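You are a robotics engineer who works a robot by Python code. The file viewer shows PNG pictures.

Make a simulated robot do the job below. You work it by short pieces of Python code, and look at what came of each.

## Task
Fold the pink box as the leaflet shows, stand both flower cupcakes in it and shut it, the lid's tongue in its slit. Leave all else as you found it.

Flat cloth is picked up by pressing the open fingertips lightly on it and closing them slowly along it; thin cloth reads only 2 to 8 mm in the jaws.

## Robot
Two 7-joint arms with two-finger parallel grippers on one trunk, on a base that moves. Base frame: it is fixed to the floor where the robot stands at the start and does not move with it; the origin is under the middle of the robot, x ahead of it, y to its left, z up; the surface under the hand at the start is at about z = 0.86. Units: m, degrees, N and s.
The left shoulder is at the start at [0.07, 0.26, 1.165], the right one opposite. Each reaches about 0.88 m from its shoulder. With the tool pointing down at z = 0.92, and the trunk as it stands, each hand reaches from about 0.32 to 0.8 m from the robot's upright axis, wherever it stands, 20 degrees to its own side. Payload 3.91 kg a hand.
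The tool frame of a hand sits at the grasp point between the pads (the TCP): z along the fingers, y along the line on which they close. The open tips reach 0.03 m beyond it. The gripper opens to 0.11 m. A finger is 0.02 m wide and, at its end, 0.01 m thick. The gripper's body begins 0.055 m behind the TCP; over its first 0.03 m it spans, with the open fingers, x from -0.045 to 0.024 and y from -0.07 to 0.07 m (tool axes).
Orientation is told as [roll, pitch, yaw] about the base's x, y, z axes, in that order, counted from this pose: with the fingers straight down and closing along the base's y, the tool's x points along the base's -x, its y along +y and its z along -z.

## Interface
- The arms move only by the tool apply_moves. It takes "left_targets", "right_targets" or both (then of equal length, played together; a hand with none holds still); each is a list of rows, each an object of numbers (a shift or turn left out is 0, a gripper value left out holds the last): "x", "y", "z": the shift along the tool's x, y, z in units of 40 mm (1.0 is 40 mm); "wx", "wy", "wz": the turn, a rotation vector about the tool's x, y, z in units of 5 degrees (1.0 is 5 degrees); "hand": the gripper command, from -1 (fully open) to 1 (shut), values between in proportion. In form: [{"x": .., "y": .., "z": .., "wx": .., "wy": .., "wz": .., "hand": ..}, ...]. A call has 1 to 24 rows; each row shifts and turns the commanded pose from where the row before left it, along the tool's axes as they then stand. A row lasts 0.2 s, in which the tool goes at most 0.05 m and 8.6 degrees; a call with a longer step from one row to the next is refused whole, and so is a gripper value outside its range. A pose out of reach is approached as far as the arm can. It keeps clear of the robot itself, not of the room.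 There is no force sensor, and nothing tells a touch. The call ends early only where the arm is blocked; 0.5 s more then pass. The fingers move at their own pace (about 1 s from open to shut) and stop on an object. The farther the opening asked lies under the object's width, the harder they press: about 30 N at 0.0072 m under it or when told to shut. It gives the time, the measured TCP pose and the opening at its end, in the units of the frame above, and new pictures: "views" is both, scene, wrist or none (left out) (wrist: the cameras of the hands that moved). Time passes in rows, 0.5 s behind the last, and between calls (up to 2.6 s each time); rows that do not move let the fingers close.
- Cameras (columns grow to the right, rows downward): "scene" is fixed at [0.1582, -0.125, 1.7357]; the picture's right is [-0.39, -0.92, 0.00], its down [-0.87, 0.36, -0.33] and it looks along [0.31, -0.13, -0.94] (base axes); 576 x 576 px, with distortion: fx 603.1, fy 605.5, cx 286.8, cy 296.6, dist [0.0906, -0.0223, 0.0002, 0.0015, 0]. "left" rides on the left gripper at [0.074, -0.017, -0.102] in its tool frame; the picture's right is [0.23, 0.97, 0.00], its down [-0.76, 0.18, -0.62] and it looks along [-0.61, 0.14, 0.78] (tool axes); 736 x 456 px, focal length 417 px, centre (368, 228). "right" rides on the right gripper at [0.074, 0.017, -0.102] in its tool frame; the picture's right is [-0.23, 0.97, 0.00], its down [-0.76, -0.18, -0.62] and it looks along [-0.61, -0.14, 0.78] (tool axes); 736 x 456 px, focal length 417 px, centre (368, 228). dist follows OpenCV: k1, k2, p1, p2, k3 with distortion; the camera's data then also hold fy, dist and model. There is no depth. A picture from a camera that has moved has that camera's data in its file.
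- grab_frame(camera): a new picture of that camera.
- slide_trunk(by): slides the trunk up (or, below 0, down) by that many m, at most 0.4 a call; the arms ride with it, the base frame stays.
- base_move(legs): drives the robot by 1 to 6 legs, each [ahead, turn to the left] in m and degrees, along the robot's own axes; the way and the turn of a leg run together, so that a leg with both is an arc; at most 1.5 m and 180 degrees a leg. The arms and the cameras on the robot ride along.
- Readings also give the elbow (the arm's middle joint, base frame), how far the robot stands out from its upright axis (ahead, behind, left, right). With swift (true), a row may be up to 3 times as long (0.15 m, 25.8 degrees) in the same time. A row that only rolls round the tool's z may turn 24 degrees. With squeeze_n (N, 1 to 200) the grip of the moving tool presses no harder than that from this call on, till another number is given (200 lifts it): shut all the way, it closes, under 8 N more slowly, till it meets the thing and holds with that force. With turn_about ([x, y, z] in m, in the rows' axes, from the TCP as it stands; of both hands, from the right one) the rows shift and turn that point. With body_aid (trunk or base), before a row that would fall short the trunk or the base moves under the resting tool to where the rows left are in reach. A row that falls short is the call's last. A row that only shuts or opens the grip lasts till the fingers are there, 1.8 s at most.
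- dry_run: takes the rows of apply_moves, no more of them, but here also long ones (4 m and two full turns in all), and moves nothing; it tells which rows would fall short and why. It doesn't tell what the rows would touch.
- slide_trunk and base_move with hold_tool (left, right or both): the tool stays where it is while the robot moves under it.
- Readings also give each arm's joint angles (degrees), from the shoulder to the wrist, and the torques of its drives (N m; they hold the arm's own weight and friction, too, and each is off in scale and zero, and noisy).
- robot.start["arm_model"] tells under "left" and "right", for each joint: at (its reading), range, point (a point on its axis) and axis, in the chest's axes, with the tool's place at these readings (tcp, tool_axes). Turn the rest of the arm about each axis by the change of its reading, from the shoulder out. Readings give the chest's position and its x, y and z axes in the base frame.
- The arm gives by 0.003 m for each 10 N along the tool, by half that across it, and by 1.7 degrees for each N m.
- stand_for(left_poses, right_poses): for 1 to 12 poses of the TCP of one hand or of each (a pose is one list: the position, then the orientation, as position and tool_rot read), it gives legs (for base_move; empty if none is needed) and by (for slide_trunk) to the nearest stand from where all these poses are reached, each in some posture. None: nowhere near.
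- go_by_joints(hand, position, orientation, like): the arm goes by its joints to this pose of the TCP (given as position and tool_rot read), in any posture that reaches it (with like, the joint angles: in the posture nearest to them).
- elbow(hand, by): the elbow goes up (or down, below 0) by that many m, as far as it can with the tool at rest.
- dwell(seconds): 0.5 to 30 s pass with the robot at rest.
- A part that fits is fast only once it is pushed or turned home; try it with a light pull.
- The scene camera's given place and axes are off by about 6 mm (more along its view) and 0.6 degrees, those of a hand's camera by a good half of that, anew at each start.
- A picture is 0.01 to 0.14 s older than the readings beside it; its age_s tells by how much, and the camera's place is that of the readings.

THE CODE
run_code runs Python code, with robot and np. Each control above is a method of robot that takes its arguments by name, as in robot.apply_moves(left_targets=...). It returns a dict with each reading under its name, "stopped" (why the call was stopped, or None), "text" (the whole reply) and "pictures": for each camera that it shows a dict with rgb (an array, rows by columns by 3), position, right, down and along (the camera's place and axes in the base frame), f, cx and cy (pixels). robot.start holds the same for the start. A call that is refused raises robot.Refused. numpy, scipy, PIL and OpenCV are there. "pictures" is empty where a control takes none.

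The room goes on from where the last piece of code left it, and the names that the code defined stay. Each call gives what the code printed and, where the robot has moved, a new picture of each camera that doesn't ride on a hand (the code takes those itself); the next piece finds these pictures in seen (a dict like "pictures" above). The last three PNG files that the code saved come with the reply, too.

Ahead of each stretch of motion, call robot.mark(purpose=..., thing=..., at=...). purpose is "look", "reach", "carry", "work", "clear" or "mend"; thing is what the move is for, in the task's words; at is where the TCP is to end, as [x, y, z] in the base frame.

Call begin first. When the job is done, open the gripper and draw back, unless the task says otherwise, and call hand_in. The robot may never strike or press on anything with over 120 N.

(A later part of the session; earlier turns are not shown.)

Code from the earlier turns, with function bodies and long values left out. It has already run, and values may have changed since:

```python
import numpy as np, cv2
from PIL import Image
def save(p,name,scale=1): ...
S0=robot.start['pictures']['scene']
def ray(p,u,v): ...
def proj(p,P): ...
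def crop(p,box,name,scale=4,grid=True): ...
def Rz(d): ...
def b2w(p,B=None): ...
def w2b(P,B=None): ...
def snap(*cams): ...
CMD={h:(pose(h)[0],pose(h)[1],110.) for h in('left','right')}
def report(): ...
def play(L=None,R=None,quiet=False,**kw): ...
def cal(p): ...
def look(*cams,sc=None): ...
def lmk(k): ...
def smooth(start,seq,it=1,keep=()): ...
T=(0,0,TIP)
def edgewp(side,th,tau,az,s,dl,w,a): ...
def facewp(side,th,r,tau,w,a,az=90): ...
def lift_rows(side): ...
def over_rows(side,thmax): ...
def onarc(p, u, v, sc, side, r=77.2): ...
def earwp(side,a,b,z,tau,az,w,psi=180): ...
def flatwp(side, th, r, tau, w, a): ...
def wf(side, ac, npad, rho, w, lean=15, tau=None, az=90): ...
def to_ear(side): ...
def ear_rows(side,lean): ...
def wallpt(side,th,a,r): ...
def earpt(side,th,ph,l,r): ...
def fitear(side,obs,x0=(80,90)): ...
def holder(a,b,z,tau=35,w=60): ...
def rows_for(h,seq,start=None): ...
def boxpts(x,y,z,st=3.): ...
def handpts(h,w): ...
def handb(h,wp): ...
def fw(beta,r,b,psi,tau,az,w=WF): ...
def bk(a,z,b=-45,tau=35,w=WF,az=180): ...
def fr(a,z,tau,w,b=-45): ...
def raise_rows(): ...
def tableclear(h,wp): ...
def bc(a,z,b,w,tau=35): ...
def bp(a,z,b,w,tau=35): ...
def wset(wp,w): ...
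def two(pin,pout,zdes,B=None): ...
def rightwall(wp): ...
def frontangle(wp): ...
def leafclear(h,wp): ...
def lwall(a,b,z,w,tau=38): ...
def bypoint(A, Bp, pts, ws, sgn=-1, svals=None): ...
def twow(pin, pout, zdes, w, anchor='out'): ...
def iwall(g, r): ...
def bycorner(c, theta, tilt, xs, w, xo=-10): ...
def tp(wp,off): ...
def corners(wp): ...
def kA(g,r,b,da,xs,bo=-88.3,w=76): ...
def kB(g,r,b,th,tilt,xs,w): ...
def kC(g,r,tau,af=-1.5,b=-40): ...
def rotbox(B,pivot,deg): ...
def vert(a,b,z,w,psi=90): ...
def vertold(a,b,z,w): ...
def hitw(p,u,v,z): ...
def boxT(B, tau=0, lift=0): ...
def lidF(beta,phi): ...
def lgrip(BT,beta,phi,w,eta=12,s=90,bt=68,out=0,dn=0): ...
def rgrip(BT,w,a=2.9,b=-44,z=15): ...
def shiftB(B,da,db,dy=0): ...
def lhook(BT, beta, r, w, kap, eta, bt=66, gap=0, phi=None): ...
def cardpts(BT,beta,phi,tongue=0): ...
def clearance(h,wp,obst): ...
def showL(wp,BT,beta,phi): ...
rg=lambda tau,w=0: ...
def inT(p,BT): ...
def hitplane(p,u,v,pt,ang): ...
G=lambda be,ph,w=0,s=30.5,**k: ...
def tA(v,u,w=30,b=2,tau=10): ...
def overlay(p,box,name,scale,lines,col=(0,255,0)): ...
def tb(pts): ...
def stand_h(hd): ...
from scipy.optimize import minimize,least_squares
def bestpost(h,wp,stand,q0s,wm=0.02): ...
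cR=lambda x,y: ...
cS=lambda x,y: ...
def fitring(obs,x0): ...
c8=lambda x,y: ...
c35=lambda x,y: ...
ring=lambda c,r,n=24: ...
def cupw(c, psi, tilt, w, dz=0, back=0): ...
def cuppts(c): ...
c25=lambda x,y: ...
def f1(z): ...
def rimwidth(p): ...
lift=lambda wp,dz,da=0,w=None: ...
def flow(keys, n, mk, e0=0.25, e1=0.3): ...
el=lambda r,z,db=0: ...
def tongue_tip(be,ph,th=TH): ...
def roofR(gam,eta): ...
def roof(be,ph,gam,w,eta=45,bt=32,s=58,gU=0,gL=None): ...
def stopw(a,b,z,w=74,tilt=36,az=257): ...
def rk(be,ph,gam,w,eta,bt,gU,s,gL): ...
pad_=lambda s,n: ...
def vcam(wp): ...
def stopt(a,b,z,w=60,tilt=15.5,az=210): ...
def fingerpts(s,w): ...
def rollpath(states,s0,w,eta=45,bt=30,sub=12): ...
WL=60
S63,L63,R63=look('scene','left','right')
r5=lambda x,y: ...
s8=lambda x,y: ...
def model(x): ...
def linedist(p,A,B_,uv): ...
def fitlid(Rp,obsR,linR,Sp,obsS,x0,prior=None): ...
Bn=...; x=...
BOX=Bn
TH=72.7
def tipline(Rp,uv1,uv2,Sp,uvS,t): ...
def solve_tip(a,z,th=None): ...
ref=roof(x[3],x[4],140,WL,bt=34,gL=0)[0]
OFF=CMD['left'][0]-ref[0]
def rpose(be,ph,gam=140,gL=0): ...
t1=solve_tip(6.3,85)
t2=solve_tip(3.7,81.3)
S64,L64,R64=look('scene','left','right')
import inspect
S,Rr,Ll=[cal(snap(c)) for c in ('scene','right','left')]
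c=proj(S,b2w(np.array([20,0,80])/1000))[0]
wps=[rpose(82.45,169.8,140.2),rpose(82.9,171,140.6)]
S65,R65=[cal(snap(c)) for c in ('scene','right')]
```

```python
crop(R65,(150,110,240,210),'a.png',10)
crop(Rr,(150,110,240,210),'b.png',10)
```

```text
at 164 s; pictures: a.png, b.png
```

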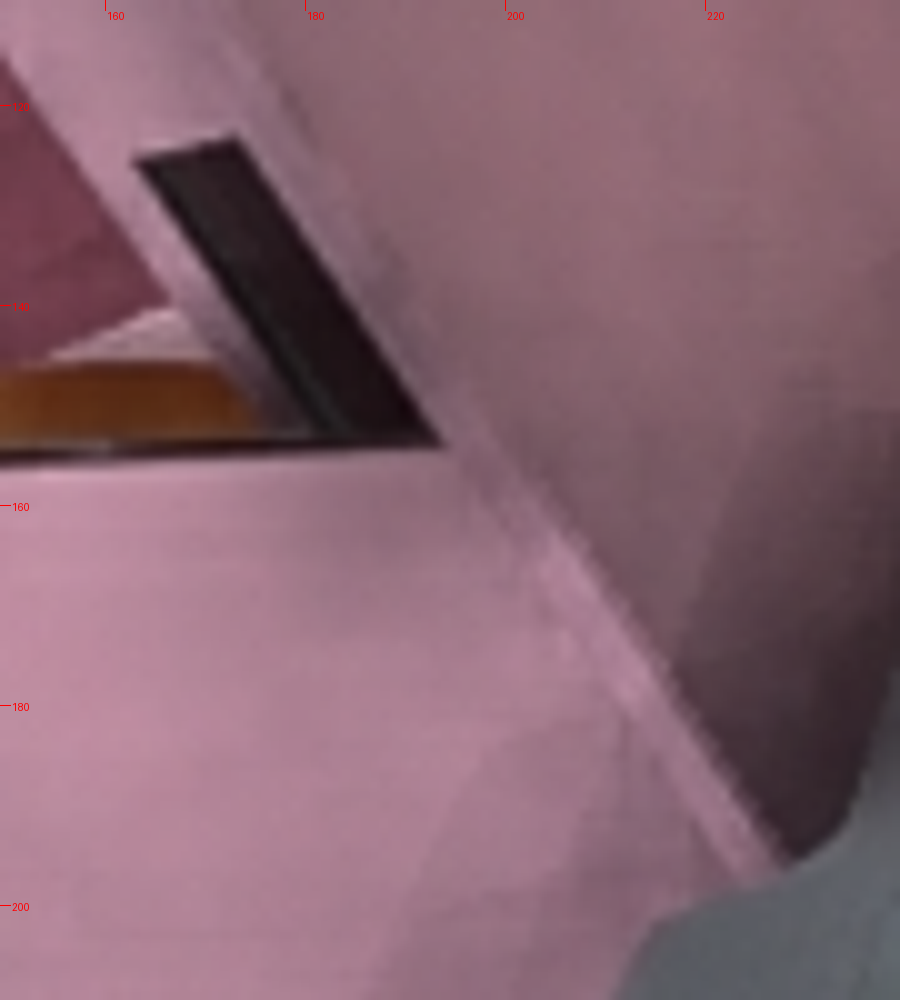

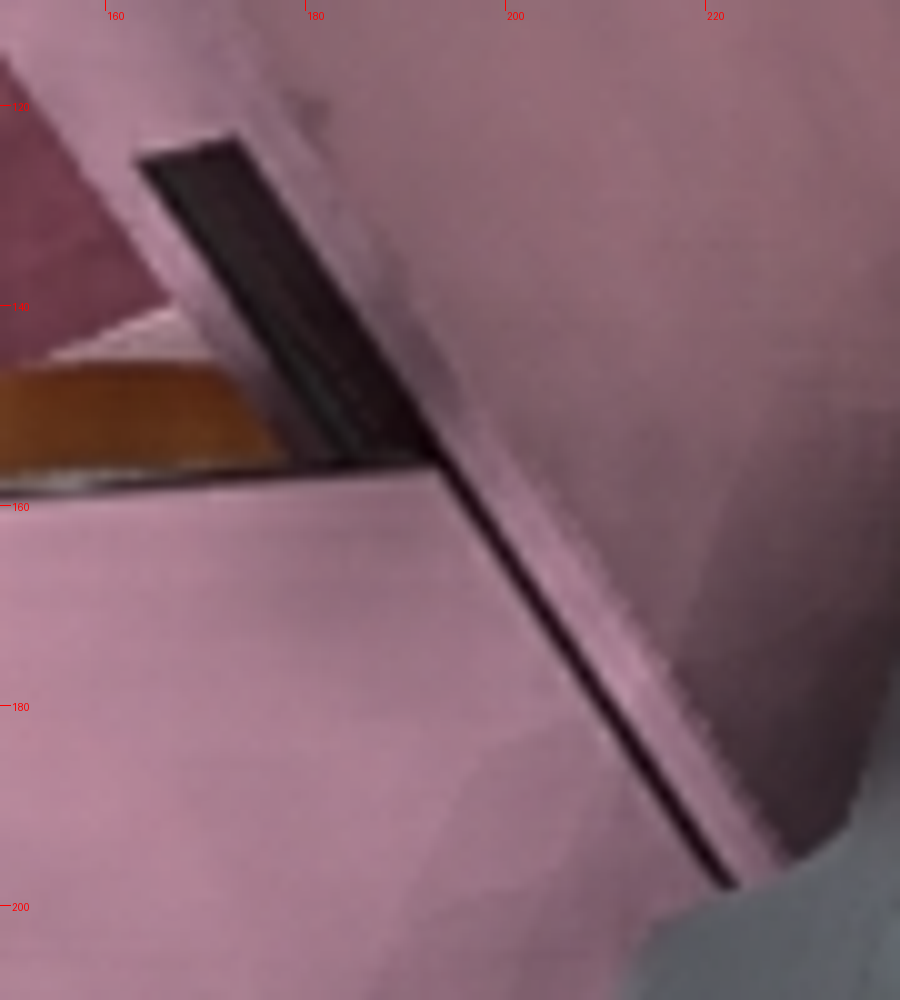

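```python
wps=[rpose(83.6,172,141),rpose(85,173.2,142),rpose(86.3,174.2,142.8),rpose(87.5,175.2,143.5),rpose(88.5,176.5,144.5)]
robot.mark(purpose='work',thing="lid's tongue into the slit",at=[float(x) for x in wps[-1][0]])
play(wps,None)
S66,R66=[cal(snap(c)) for c in ('scene','right')]
crop(R66,(0,60,330,330),'a.png',3.5)
crop(S66,(349,268,519,398),'b.png',6)
```

```text
left tip [92.1 32.2 78.7] err [1.  0.4 5. ] [-0.5  0.4  0.1] w 61.2 q [  93   25 -107   97  -22   21  -59] tq [16.5 -1.2  4.2  2.  -0.5  0.4 -0.4] elb [0.57 0.01 1.17]
right tip [-39.3   8.4  51.5] err [-1.5  0.1 -0.6] [-0.1 -0.   0. ] w 55.7 q [ 110   26 -109  137  -62   -7   87] tq [25.9 -2.   6.3 -1.4  0.5 -0.4 -0.1] elb [ 0.04 -0.57  1.28]
clock 165.1 chest z 1.1642
at 165 s; pictures: scene, a.png, b.png
```

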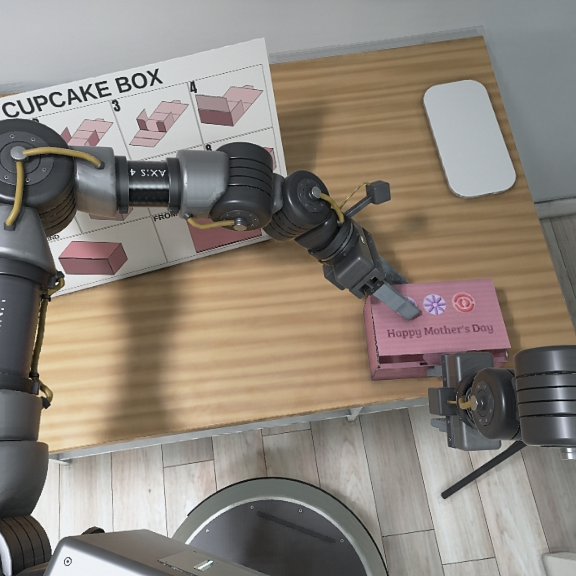

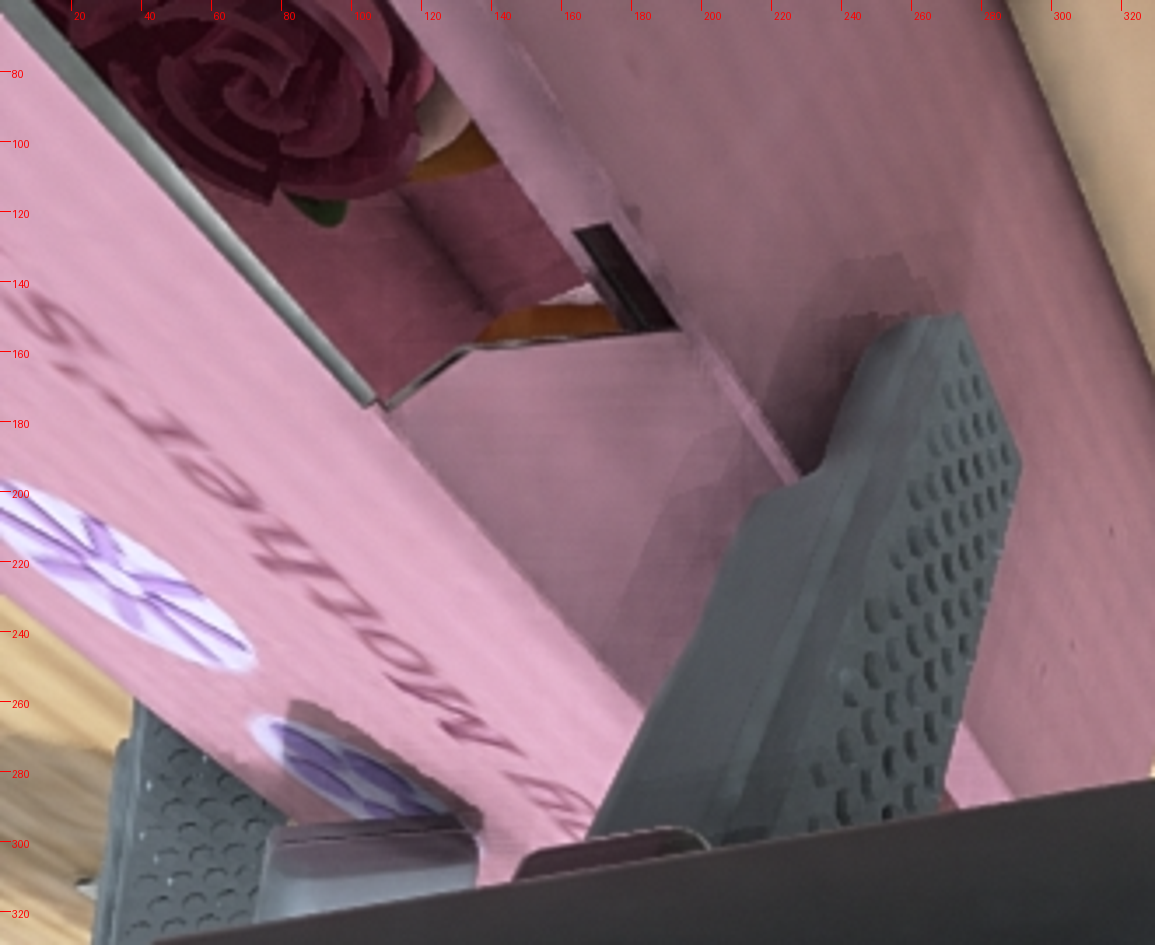

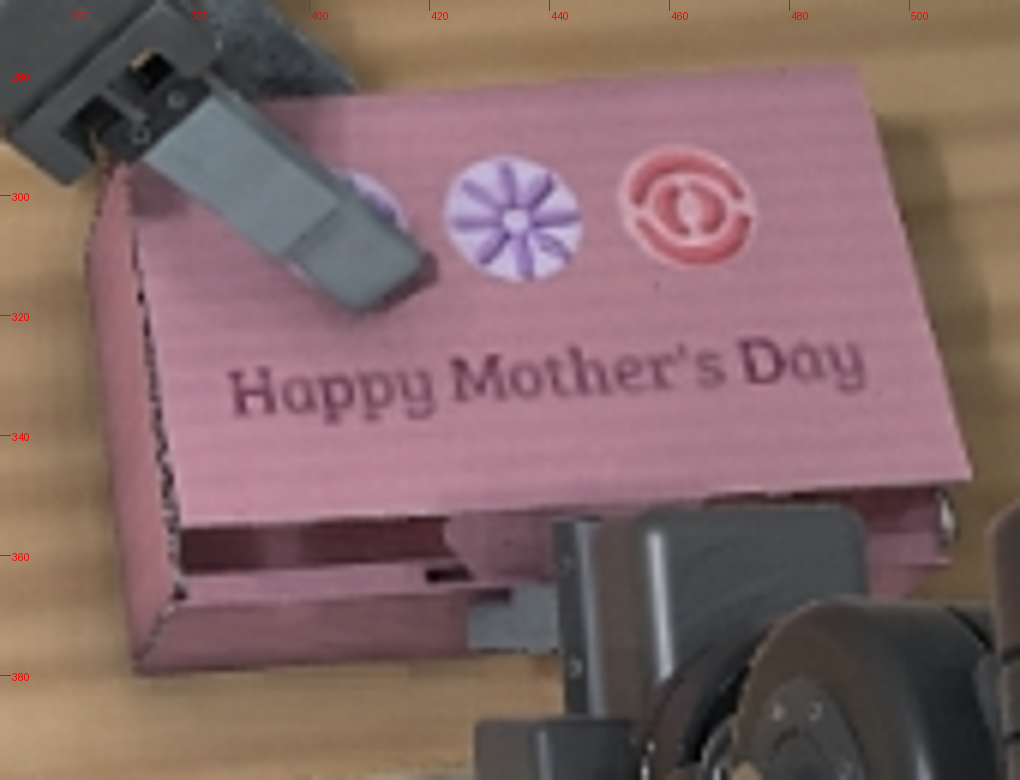

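```python
crop(R66,(150,110,240,210),'a.png',10)
crop(R66,(85,125,215,205),'b.png',9)
crop(S66,(410,340,470,380),'c.png',16)
```

```text
at 165 s; pictures: a.png, b.png, c.png
```

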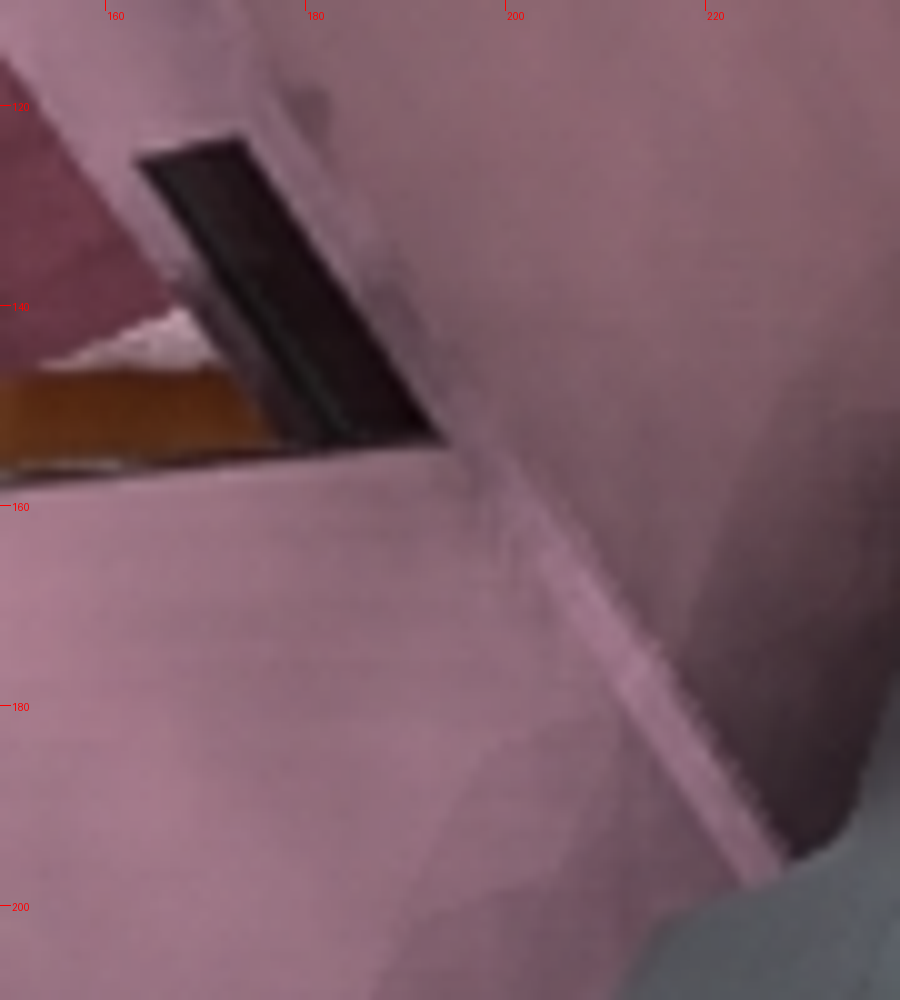

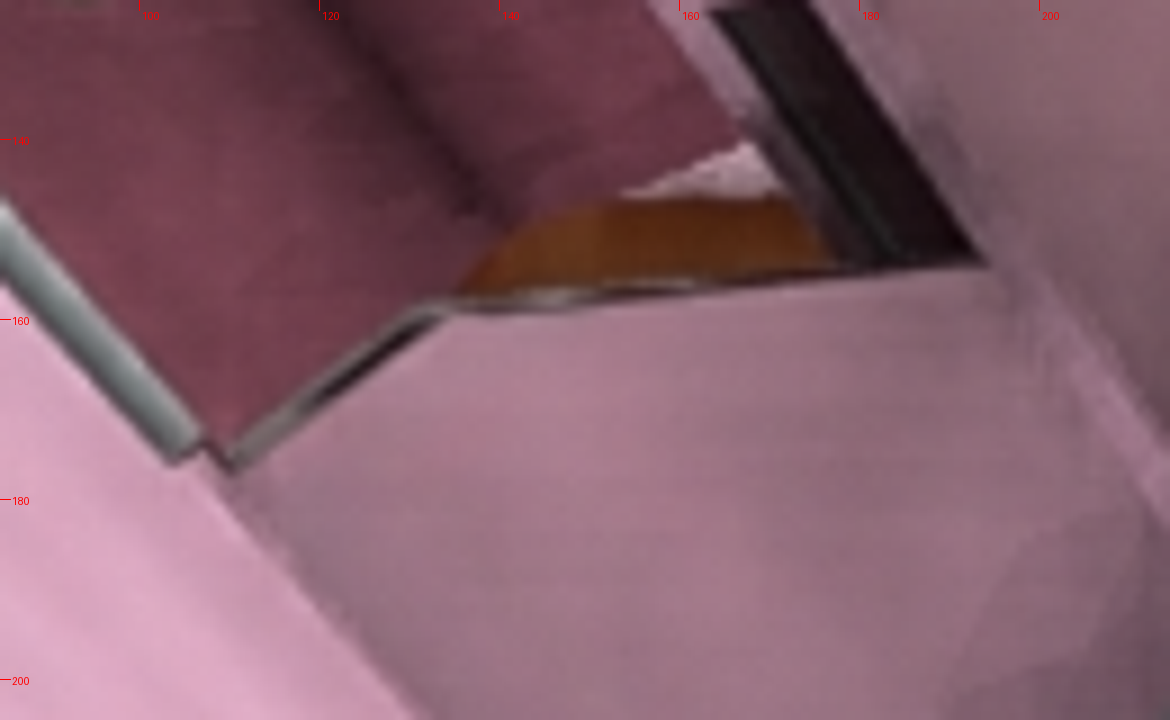

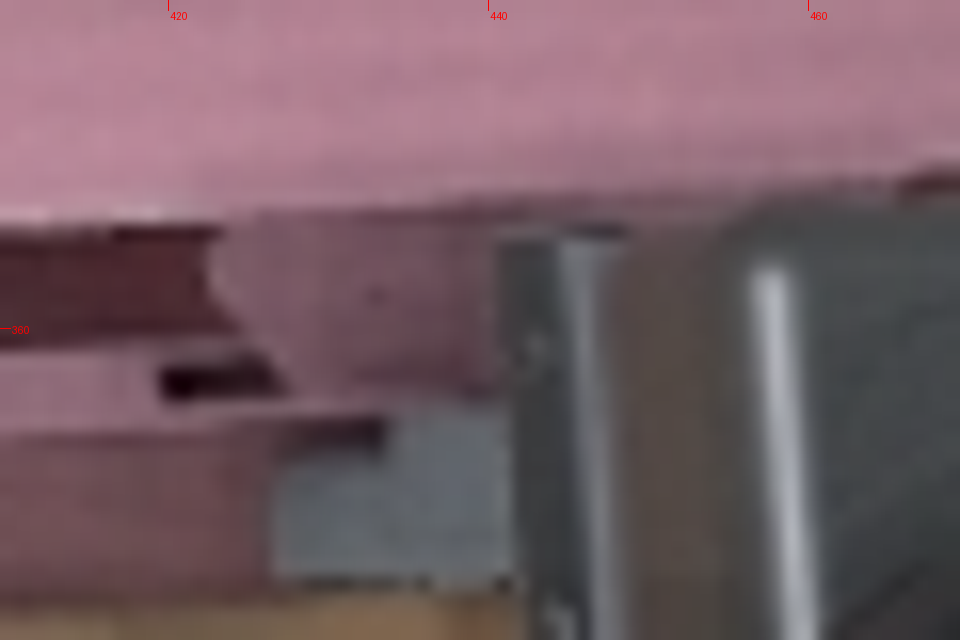

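```python
c35=lambda x,y:((x+.5)/3.5-.5,60+(y+.5)/3.5-.5)
s7=lambda x,y:(369+(x+.5)/7-.5,268+(y+.5)/7-.5)
s6=lambda x,y:(349+(x+.5)/6-.5,268+(y+.5)/6-.5)
x0=np.array([0,0,0,83,170,73,23.3,17.6,107.3,0,0,0.])
pri=[23.3,17.6,107.3]
# 64
xa,_,fa=fitlid(Rr,{'slRb':(163,125.6),'slRf':(173.3,123.1),'rootR':c35(355,412),'shR':c35(436,357),'tipR':(192.6,156.6)},[(('lidFL','lidFR'),c35(0,58)),(('lidFL','lidFR'),c35(334,407))],S,{'lidFL':s7(71,592),'lidBR':s7(862,59),'FLb':s7(18,781),'slL':s7(357,667)},x0,pri)
xb,_,fb=fitlid(R65,{'slRb':(163,125.6),'slRf':(173.3,123.1),'rootR':c35(365,394),'shR':c35(452,340)},[(('lidFL','lidFR'),c35(0,24)),(('lidFL','lidFR'),c35(345,390)),(('shR','tipR'),(193.7,154.2))],S65,{'lidFL':s7(68,597),'lidBR':s7(861,57),'FLb':s7(18,781),'slL':s7(357,667)},x0,pri)
xc,_,fc=fitlid(R66,{'slRb':(163.2,125.6),'slRf':(173.8,123.2),'rootR':(110.3,177.3),'shR':(134.3,159.7)},[(('lidFL','lidFR'),(84.6,155.9)),(('lidFL','lidFR'),(103.7,176.4)),(('shR','tipR'),(194,154.1))],S66,{'lidFL':s6(180,529),'lidFR':s6(972,479),'lidBR':s6(858,65),'FLb':s6(134,676),'slL':(419.4,363.5)},x0,pri)
for x,p in((xa,Rr),(xb,R65),(xc,R66)):
    M,Bn,cr,tip=model(x);pR=dict(p,position=p['position']+x[9:12]/1000)
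    print(np.round(M['tipR'],1),np.round(proj(pR,b2w(M['tipR']/1000,Bn))[0],1))
print(np.round(fa,1),np.round(fb,1),np.round(fc,1))
print('cam',np.round(w2b(R66['position'])*1000,1))
```

```text
[  0.34  -0.3    0.03  82.66 169.89  71.66  23.33  17.62 107.31   1.31  -0.27  -0.09] rms 1.47 crease [13.7  0.  99.4] tip [ 2.6  0.  78.9]
[  0.14  -0.19  -0.04  82.03 170.88  69.08  23.3   17.6  107.3    0.73  -0.22   0.19] rms 1.86 crease [14.3  0.  97.5] tip [ 2.6  0.  77.3]
[ -0.5    0.02   0.31  84.81 169.82  82.76  23.31  17.62 107.3    0.72  -0.1    0.24] rms 2.03 crease [10.8  0.  99.9] tip [ 3.8  0.  77.6]
[  2.  -17.6  79.3] [192.4 157.3]
[  2.  -17.6  77.7] [194.5 154.1]
[  3.1 -17.6  77.9] [192.  154.7]
[ 0.5 -0.5 -0.   1.1 -0.6 -0.7 -4.3  1.5 -0.3  1.   4.4  0.5  1.1  2.4 -1.1  0.6 -0.9 -0.3  0.7 -0.8  1.3 -0.3 -0.1  0.3  0.2  0.1] [ 0.4 -0.5 -0.1  1.2 -0.7 -0.1 -7.   2.4  4.8  0.3 -0.1  1.4  0.7 -0.9  0.5 -1.  -0.2  0.6 -0.5  0.7 -0.2  0.2 -0.  -0.   0. ] [ 0.9 -0.4 -0.1  1.  -1.  -0.8 -9.4  2.8  1.3  0.7  0.6  1.8  1.  -0.3  0.9 -1.1  0.1 -0.6 -1.   0.8 -0.6  0.7 -0.1  0.2  0.1  0.2 -0. ]
cam [-88.7 -79.2 169.5]
at 165 s; pictures: none, as the robot has not moved
```

```python
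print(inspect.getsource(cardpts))
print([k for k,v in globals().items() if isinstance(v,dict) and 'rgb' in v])
p0=robot.start['pictures']['scene']
save(dict(p0,cam='scene'),'a.png',2)
im=np.asarray(R66['rgb']).astype(float)
im2=np.clip(255*(im/255)**0.45,0,255)
crop(dict(rgb=im2),(150,110,210,170),'b.png',14)
im=np.asarray(Rr['rgb']).astype(float)
crop(dict(rgb=np.clip(255*(im/255)**0.45,0,255)),(150,110,210,170),'c.png',14)
```

```text
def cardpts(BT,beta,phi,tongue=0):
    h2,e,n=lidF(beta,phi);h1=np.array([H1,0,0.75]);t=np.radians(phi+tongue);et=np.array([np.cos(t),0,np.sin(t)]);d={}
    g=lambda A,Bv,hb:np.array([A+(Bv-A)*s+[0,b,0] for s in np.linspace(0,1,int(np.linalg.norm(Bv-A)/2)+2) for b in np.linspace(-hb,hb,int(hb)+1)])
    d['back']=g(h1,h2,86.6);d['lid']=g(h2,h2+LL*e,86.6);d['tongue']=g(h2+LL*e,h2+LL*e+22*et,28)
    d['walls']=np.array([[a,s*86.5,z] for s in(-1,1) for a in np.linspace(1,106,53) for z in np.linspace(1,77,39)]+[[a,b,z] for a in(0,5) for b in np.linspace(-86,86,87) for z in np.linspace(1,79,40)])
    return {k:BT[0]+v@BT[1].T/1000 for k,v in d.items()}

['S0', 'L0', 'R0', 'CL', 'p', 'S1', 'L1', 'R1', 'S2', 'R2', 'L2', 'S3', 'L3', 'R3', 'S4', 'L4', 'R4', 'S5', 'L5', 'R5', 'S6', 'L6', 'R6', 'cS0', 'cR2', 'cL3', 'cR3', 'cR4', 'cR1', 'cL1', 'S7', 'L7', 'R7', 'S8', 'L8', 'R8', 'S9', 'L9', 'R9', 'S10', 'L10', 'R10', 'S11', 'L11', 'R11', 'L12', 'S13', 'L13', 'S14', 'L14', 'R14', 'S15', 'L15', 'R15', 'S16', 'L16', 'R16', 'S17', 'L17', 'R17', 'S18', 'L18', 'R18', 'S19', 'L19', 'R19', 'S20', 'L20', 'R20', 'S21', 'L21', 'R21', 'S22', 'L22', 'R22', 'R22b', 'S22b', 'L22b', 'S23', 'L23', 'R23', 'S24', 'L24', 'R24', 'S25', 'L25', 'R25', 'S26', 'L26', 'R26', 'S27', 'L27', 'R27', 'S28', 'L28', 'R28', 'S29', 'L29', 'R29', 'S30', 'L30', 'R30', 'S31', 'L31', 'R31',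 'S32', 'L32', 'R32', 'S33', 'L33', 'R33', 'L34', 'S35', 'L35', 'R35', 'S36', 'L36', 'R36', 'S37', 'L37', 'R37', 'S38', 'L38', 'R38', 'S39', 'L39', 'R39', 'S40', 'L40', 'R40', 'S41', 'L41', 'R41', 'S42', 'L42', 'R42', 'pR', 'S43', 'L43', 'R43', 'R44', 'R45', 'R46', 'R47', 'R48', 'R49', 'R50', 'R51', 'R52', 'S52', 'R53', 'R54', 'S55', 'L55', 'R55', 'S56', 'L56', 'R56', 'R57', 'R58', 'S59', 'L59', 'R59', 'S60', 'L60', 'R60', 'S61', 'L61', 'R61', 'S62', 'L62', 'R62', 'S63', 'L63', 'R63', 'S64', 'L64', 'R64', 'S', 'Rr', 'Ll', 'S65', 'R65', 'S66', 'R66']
at 165 s; pictures: a.png, b.png, c.png
```

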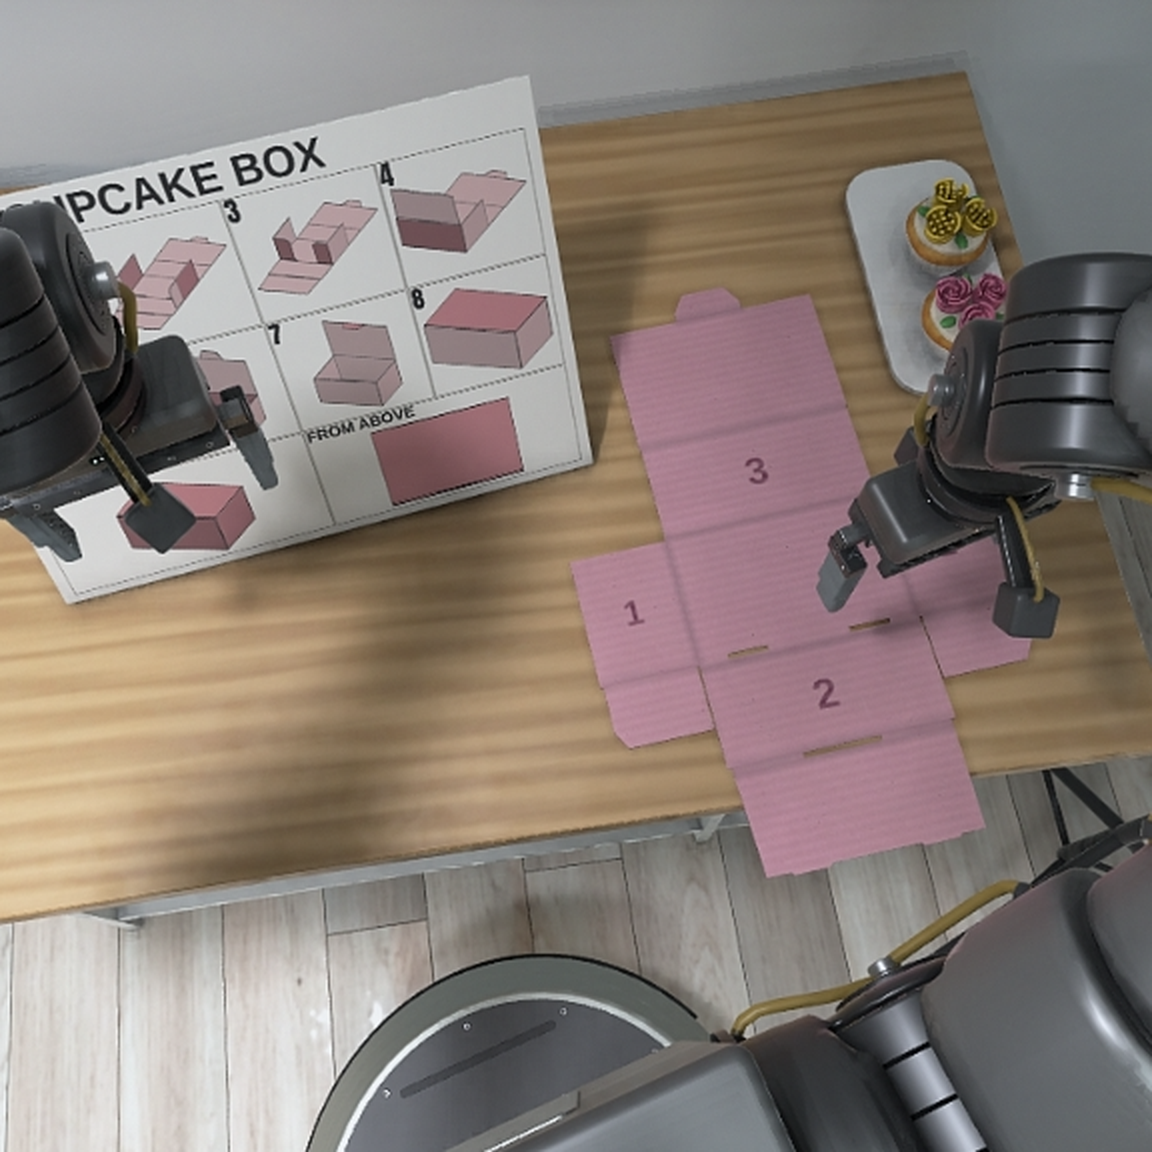

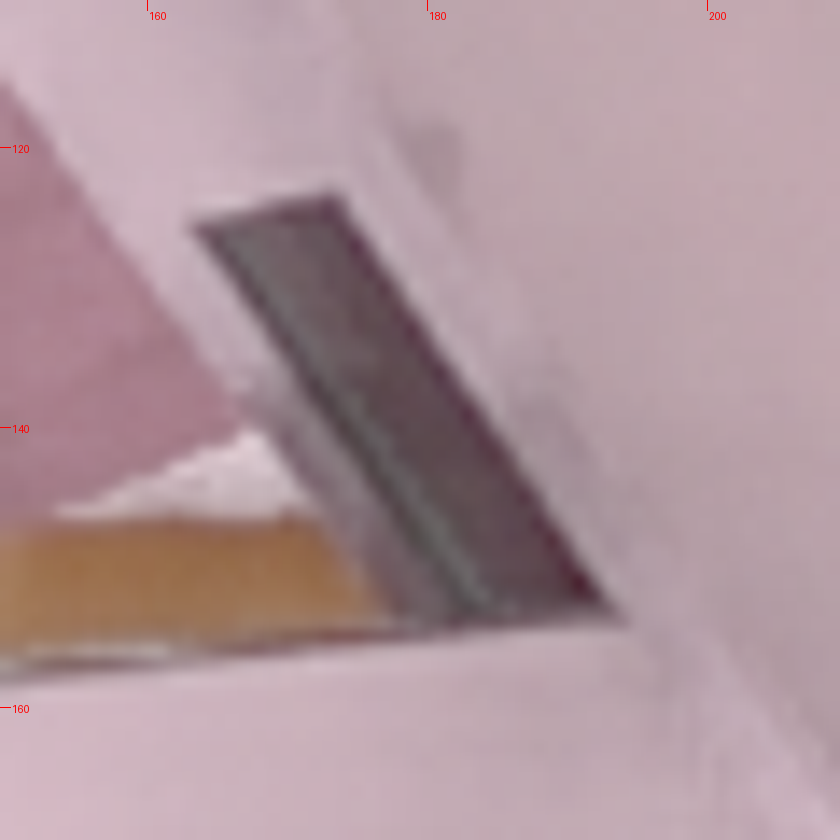

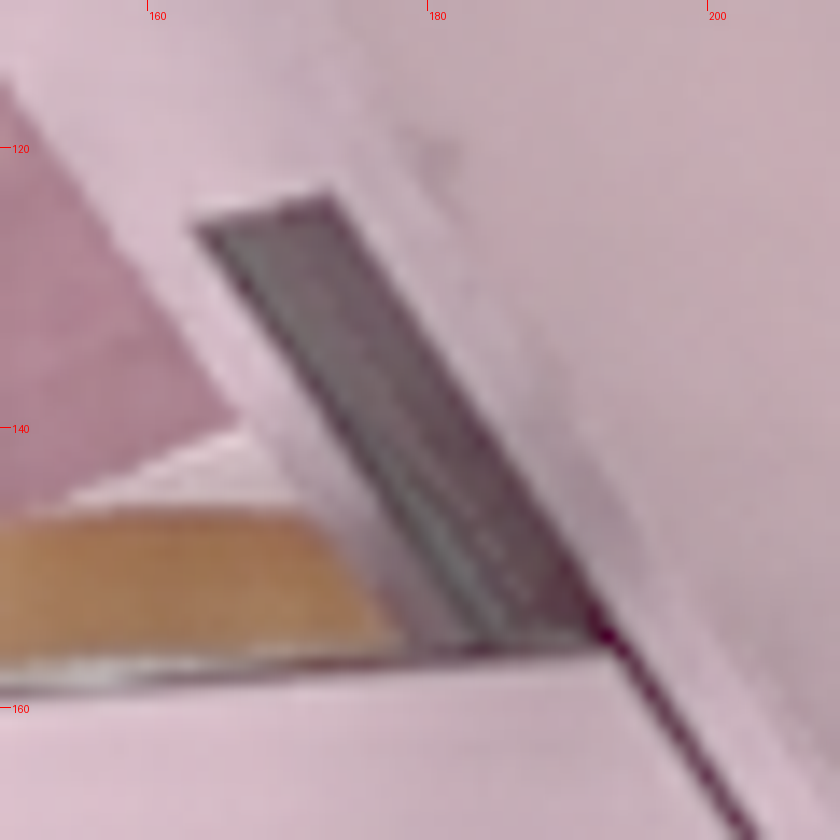

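```python
from PIL import ImageDraw
names=['R53','R54','R55','R57','R58','R59','R60','R61','R62','R63','L59','L60','L61','L62','L55','L56']
Wd,Hd=368,228
sheet=Image.new('RGB',(Wd*4,Hd*4))
for i,n in enumerate(names):
    im=Image.fromarray(np.asarray(globals()[n]['rgb']).astype('uint8')).resize((Wd,Hd));d=ImageDraw.Draw(im);d.text((4,4),n,fill=(255,255,0));sheet.paste(im,((i%4)*Wd,(i//4)*Hd))
sheet.save('a.png')
crop(S0,(325,130,385,175),'b.png',16)
```

```text
at 165 s; pictures: a.png, b.png
```

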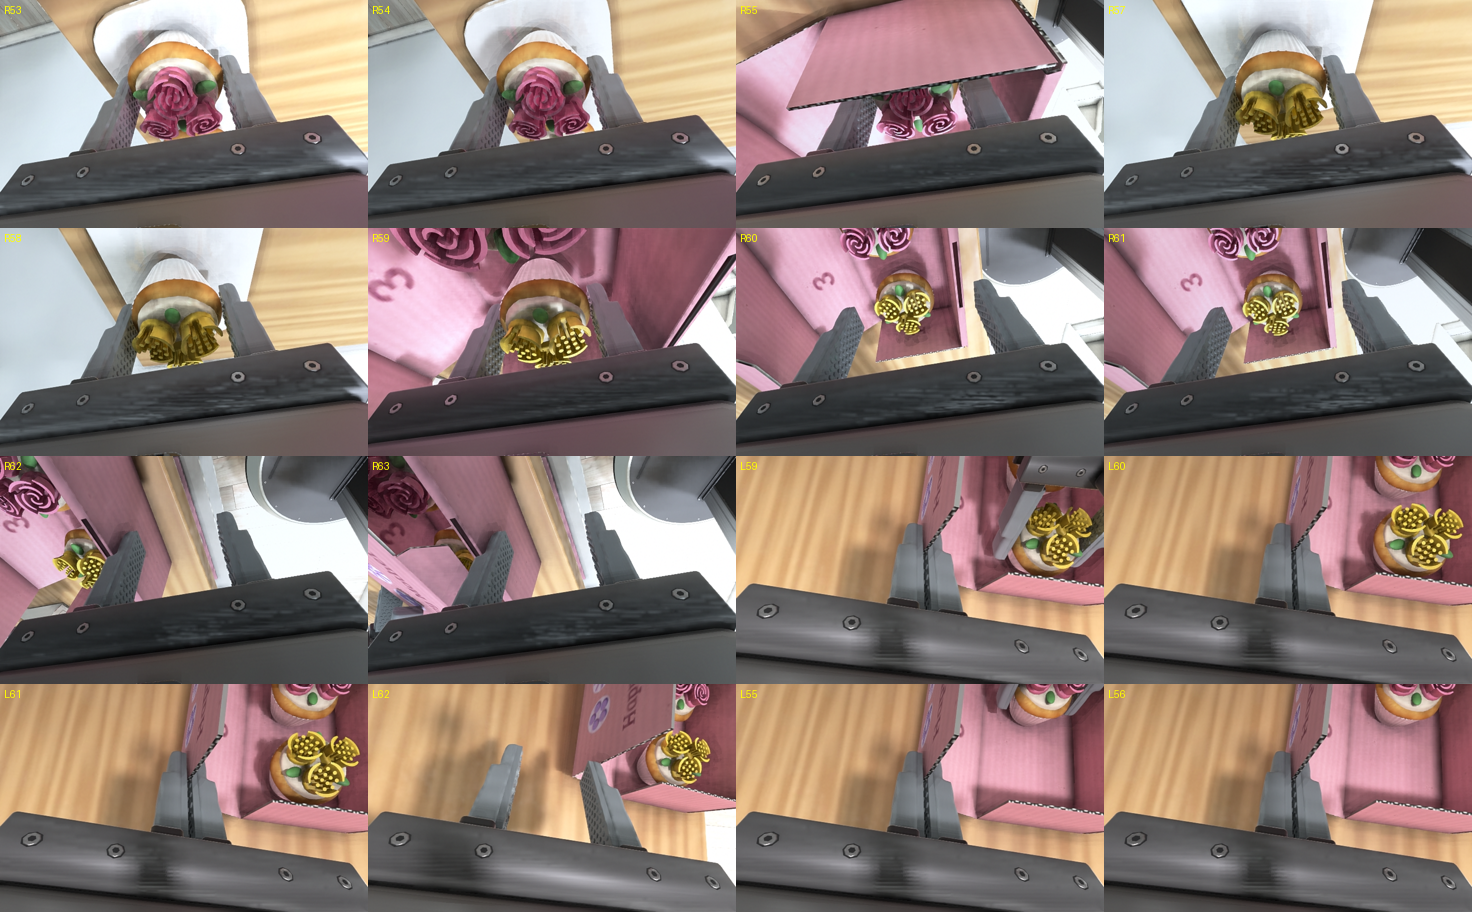

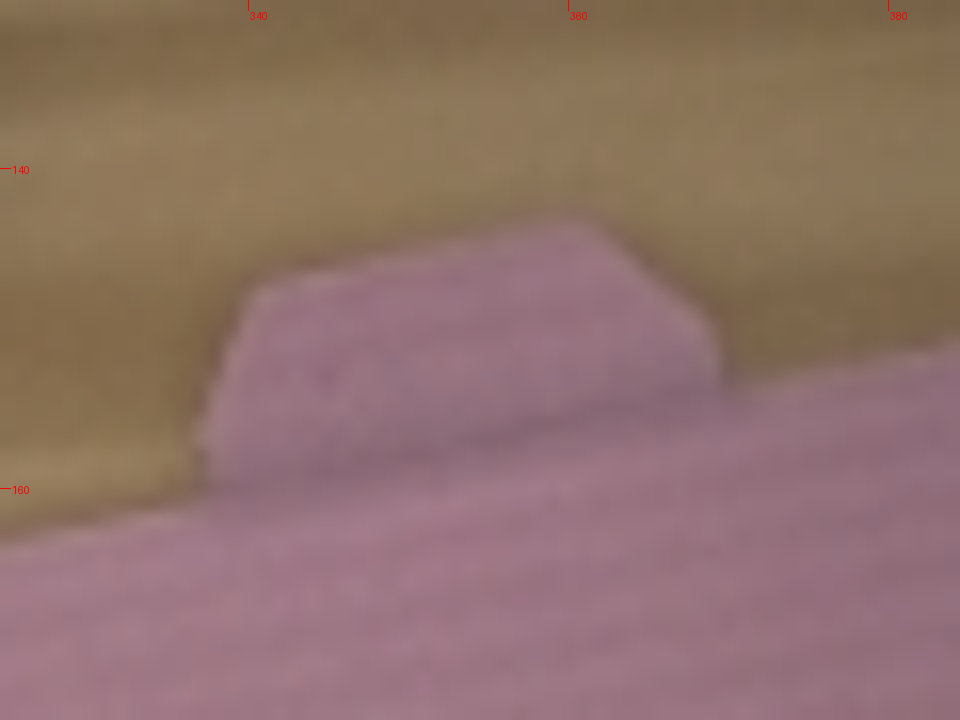

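```python
def anch(p,uv=(173.3,123.1),uvb=(163,125.6)):
    f=lambda t:np.r_[proj(dict(p,position=p['position']+t/1000),b2w(np.array([0.75,-29.6,79.3])/1000))[0]-uv,proj(dict(p,position=p['position']+t/1000),b2w(np.array([4.3,-29.6,79.3])/1000))[0]-uvb,t/5]
    t=least_squares(f,np.zeros(3)).x;return dict(p,position=p['position']+t/1000)
pa=anch(Rr);pr=lambda p,X:proj(p,b2w(np.array(X,float)/1000))[0]
X=np.array([0.75,-18,79.3]);print(pr(pa,X),[np.round(pr(pa,X+d)-pr(pa,X),2) for d in np.eye(3)])
def onb(p,uv,b):
    o,d=ray(p,*uv);o=w2b(o)*1000;d=d@Rz(BOX['yaw']);return (o+d*(b-o[1])/d[1])[[0,2]]
for nm,p,root,sh,tip in(('63',anch(R63),None,None,None),('64',pa,c35(355,412),c35(436,357),(192.6,156.6)),('65',anch(R65),c35(365,394),c35(452,340),(193.7,154.2)),('66',anch(R66,(173.8,123.2),(163.2,125.6)),(110.3,177.3),(134.3,159.7),(194,154.1))):
    if root is None: continue
    r_,s_=onb(p,root,-28.5),onb(p,sh,-28.5);print(nm,'root',r_.round(1),'sh',s_.round(1),'dir',np.degrees(np.arctan2(*(r_-s_))).round(1),'len',np.linalg.norm(r_-s_).round(1))
    for hw in(17.6,18,18.5,19):
        t_=onb(p,tip,-hw);print('    hw',hw,t_.round(1),'len',np.linalg.norm(t_-s_).round(2),np.linalg.norm(t_-r_).round(2),'dir',np.degrees(np.arctan2(*(r_-t_))).round(1))
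crop(R63,(0,110,240,290),'a.png',5)
crop(Rr,(85,125,215,205),'b.png',9)
crop(R65,(85,125,215,205),'c.png',9)
```

```text
[194.6977 155.7684] [array([-2.69,  0.28]), array([1.73, 2.58]), array([-1.47,  2.05])]
64 root [ 12.6 100.2] sh [ 9.1 94.1] dir 29.7 len 7.0
    hw 17.6 [ 1.9 79. ] len 16.66 23.69 dir 26.8
    hw 18 [ 1.4 79.6] len 16.4 23.44 dir 28.8
    hw 18.5 [ 0.6 80.4] len 16.13 23.17 dir 31.2
    hw 19 [-0.1 81.1] len 15.92 22.94 dir 33.7
65 root [13.3 98. ] sh [ 9. 92.] dir 35.5 len 7.4
    hw 17.6 [ 2.2 77.8] len 15.72 23.06 dir 28.9
    hw 18 [ 1.6 78.4] len 15.45 22.83 dir 30.9
    hw 18.5 [ 0.9 79.2] len 15.18 22.59 dir 33.4
    hw 19 [ 0.1 79.9] len 14.98 22.4 dir 36.1
66 root [  9.3 100.5] sh [ 6.1 93.6] dir 25.2 len 7.6
    hw 17.6 [ 2.2 77.7] len 16.37 23.88 dir 17.2
    hw 18 [ 1.7 78.3] len 15.94 23.49 dir 19.0
    hw 18.5 [ 0.9 79.1] len 15.45 23.04 dir 21.3
    hw 19 [ 0.2 79.8] len 15.01 22.63 dir 23.7
at 165 s; pictures: a.png, b.png, c.png
```

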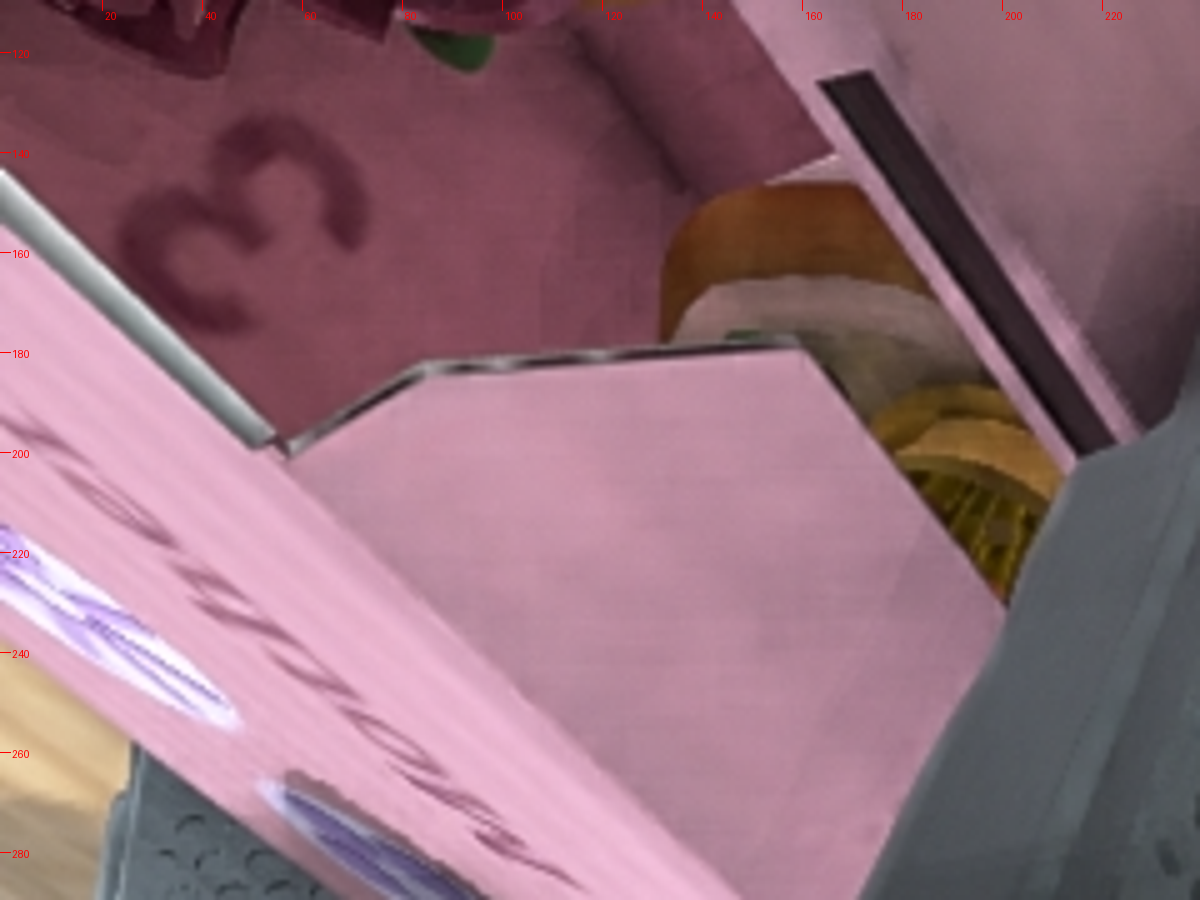

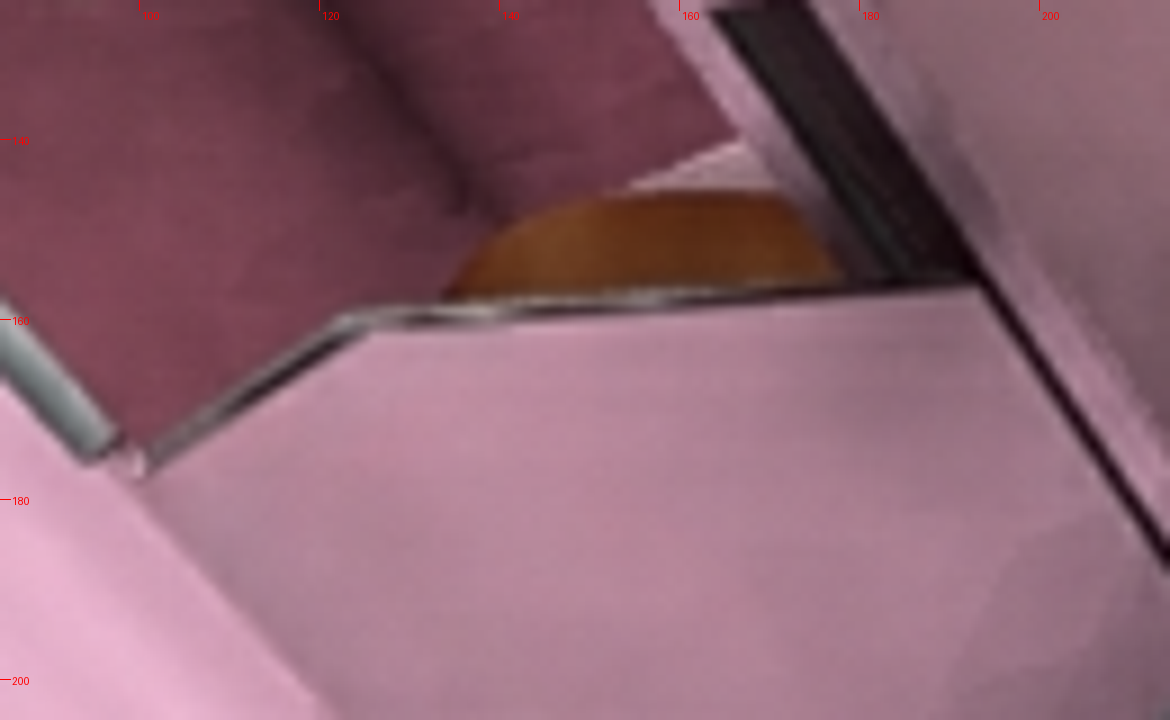

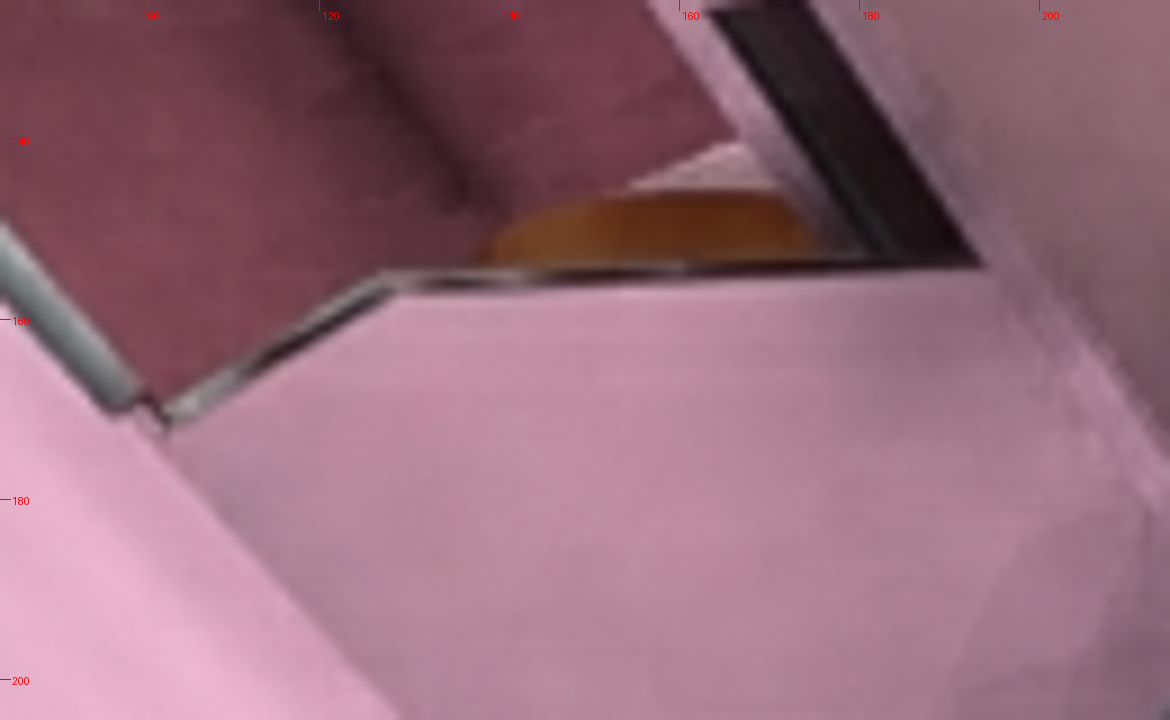

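```python
def sh(wp,da=0,db=0,dz=0): return (wp[0]+Rz(BOX['yaw'])@np.array([da,db,dz])/1000,wp[1],wp[2])
P64=rpose(82.17,168.59)
wps=[rpose(85.5,173,142.4),rpose(82.6,170.5,140.5),sh(P64,1.6,0,0.5)]
robot.mark(purpose='mend',thing="lid's tongue caught on the slit's front edge",at=[float(x) for x in wps[-1][0]])
play(wps,None)
S67,R67=[cal(snap(c)) for c in ('scene','right')]
crop(R67,(85,115,225,205),'a.png',8)
crop(S67,(410,340,470,380),'b.png',16)
```

```text
left tip [101.6  32.6  79.1] err [1.3 0.6 1.1] [ 0.1  0.4 -0.1] w 59.9 q [  91   24 -106   93  -22   27  -58] tq [22.9  0.3  8.1 -0.7  1.3  0.3  0. ] elb [0.58 0.01 1.16]
right tip [-38.8   8.5  51.6] err [-1.1  0.1 -0.5] [-0.  -0.1  0.1] w 55.6 q [ 110   26 -109  137  -62   -7   86] tq [25.5  0.   6.2 -1.1  0.4 -0.2 -0.1] elb [ 0.04 -0.57  1.28]
clock 166.1 chest z 1.164
at 166 s; pictures: scene, a.png, b.png
```

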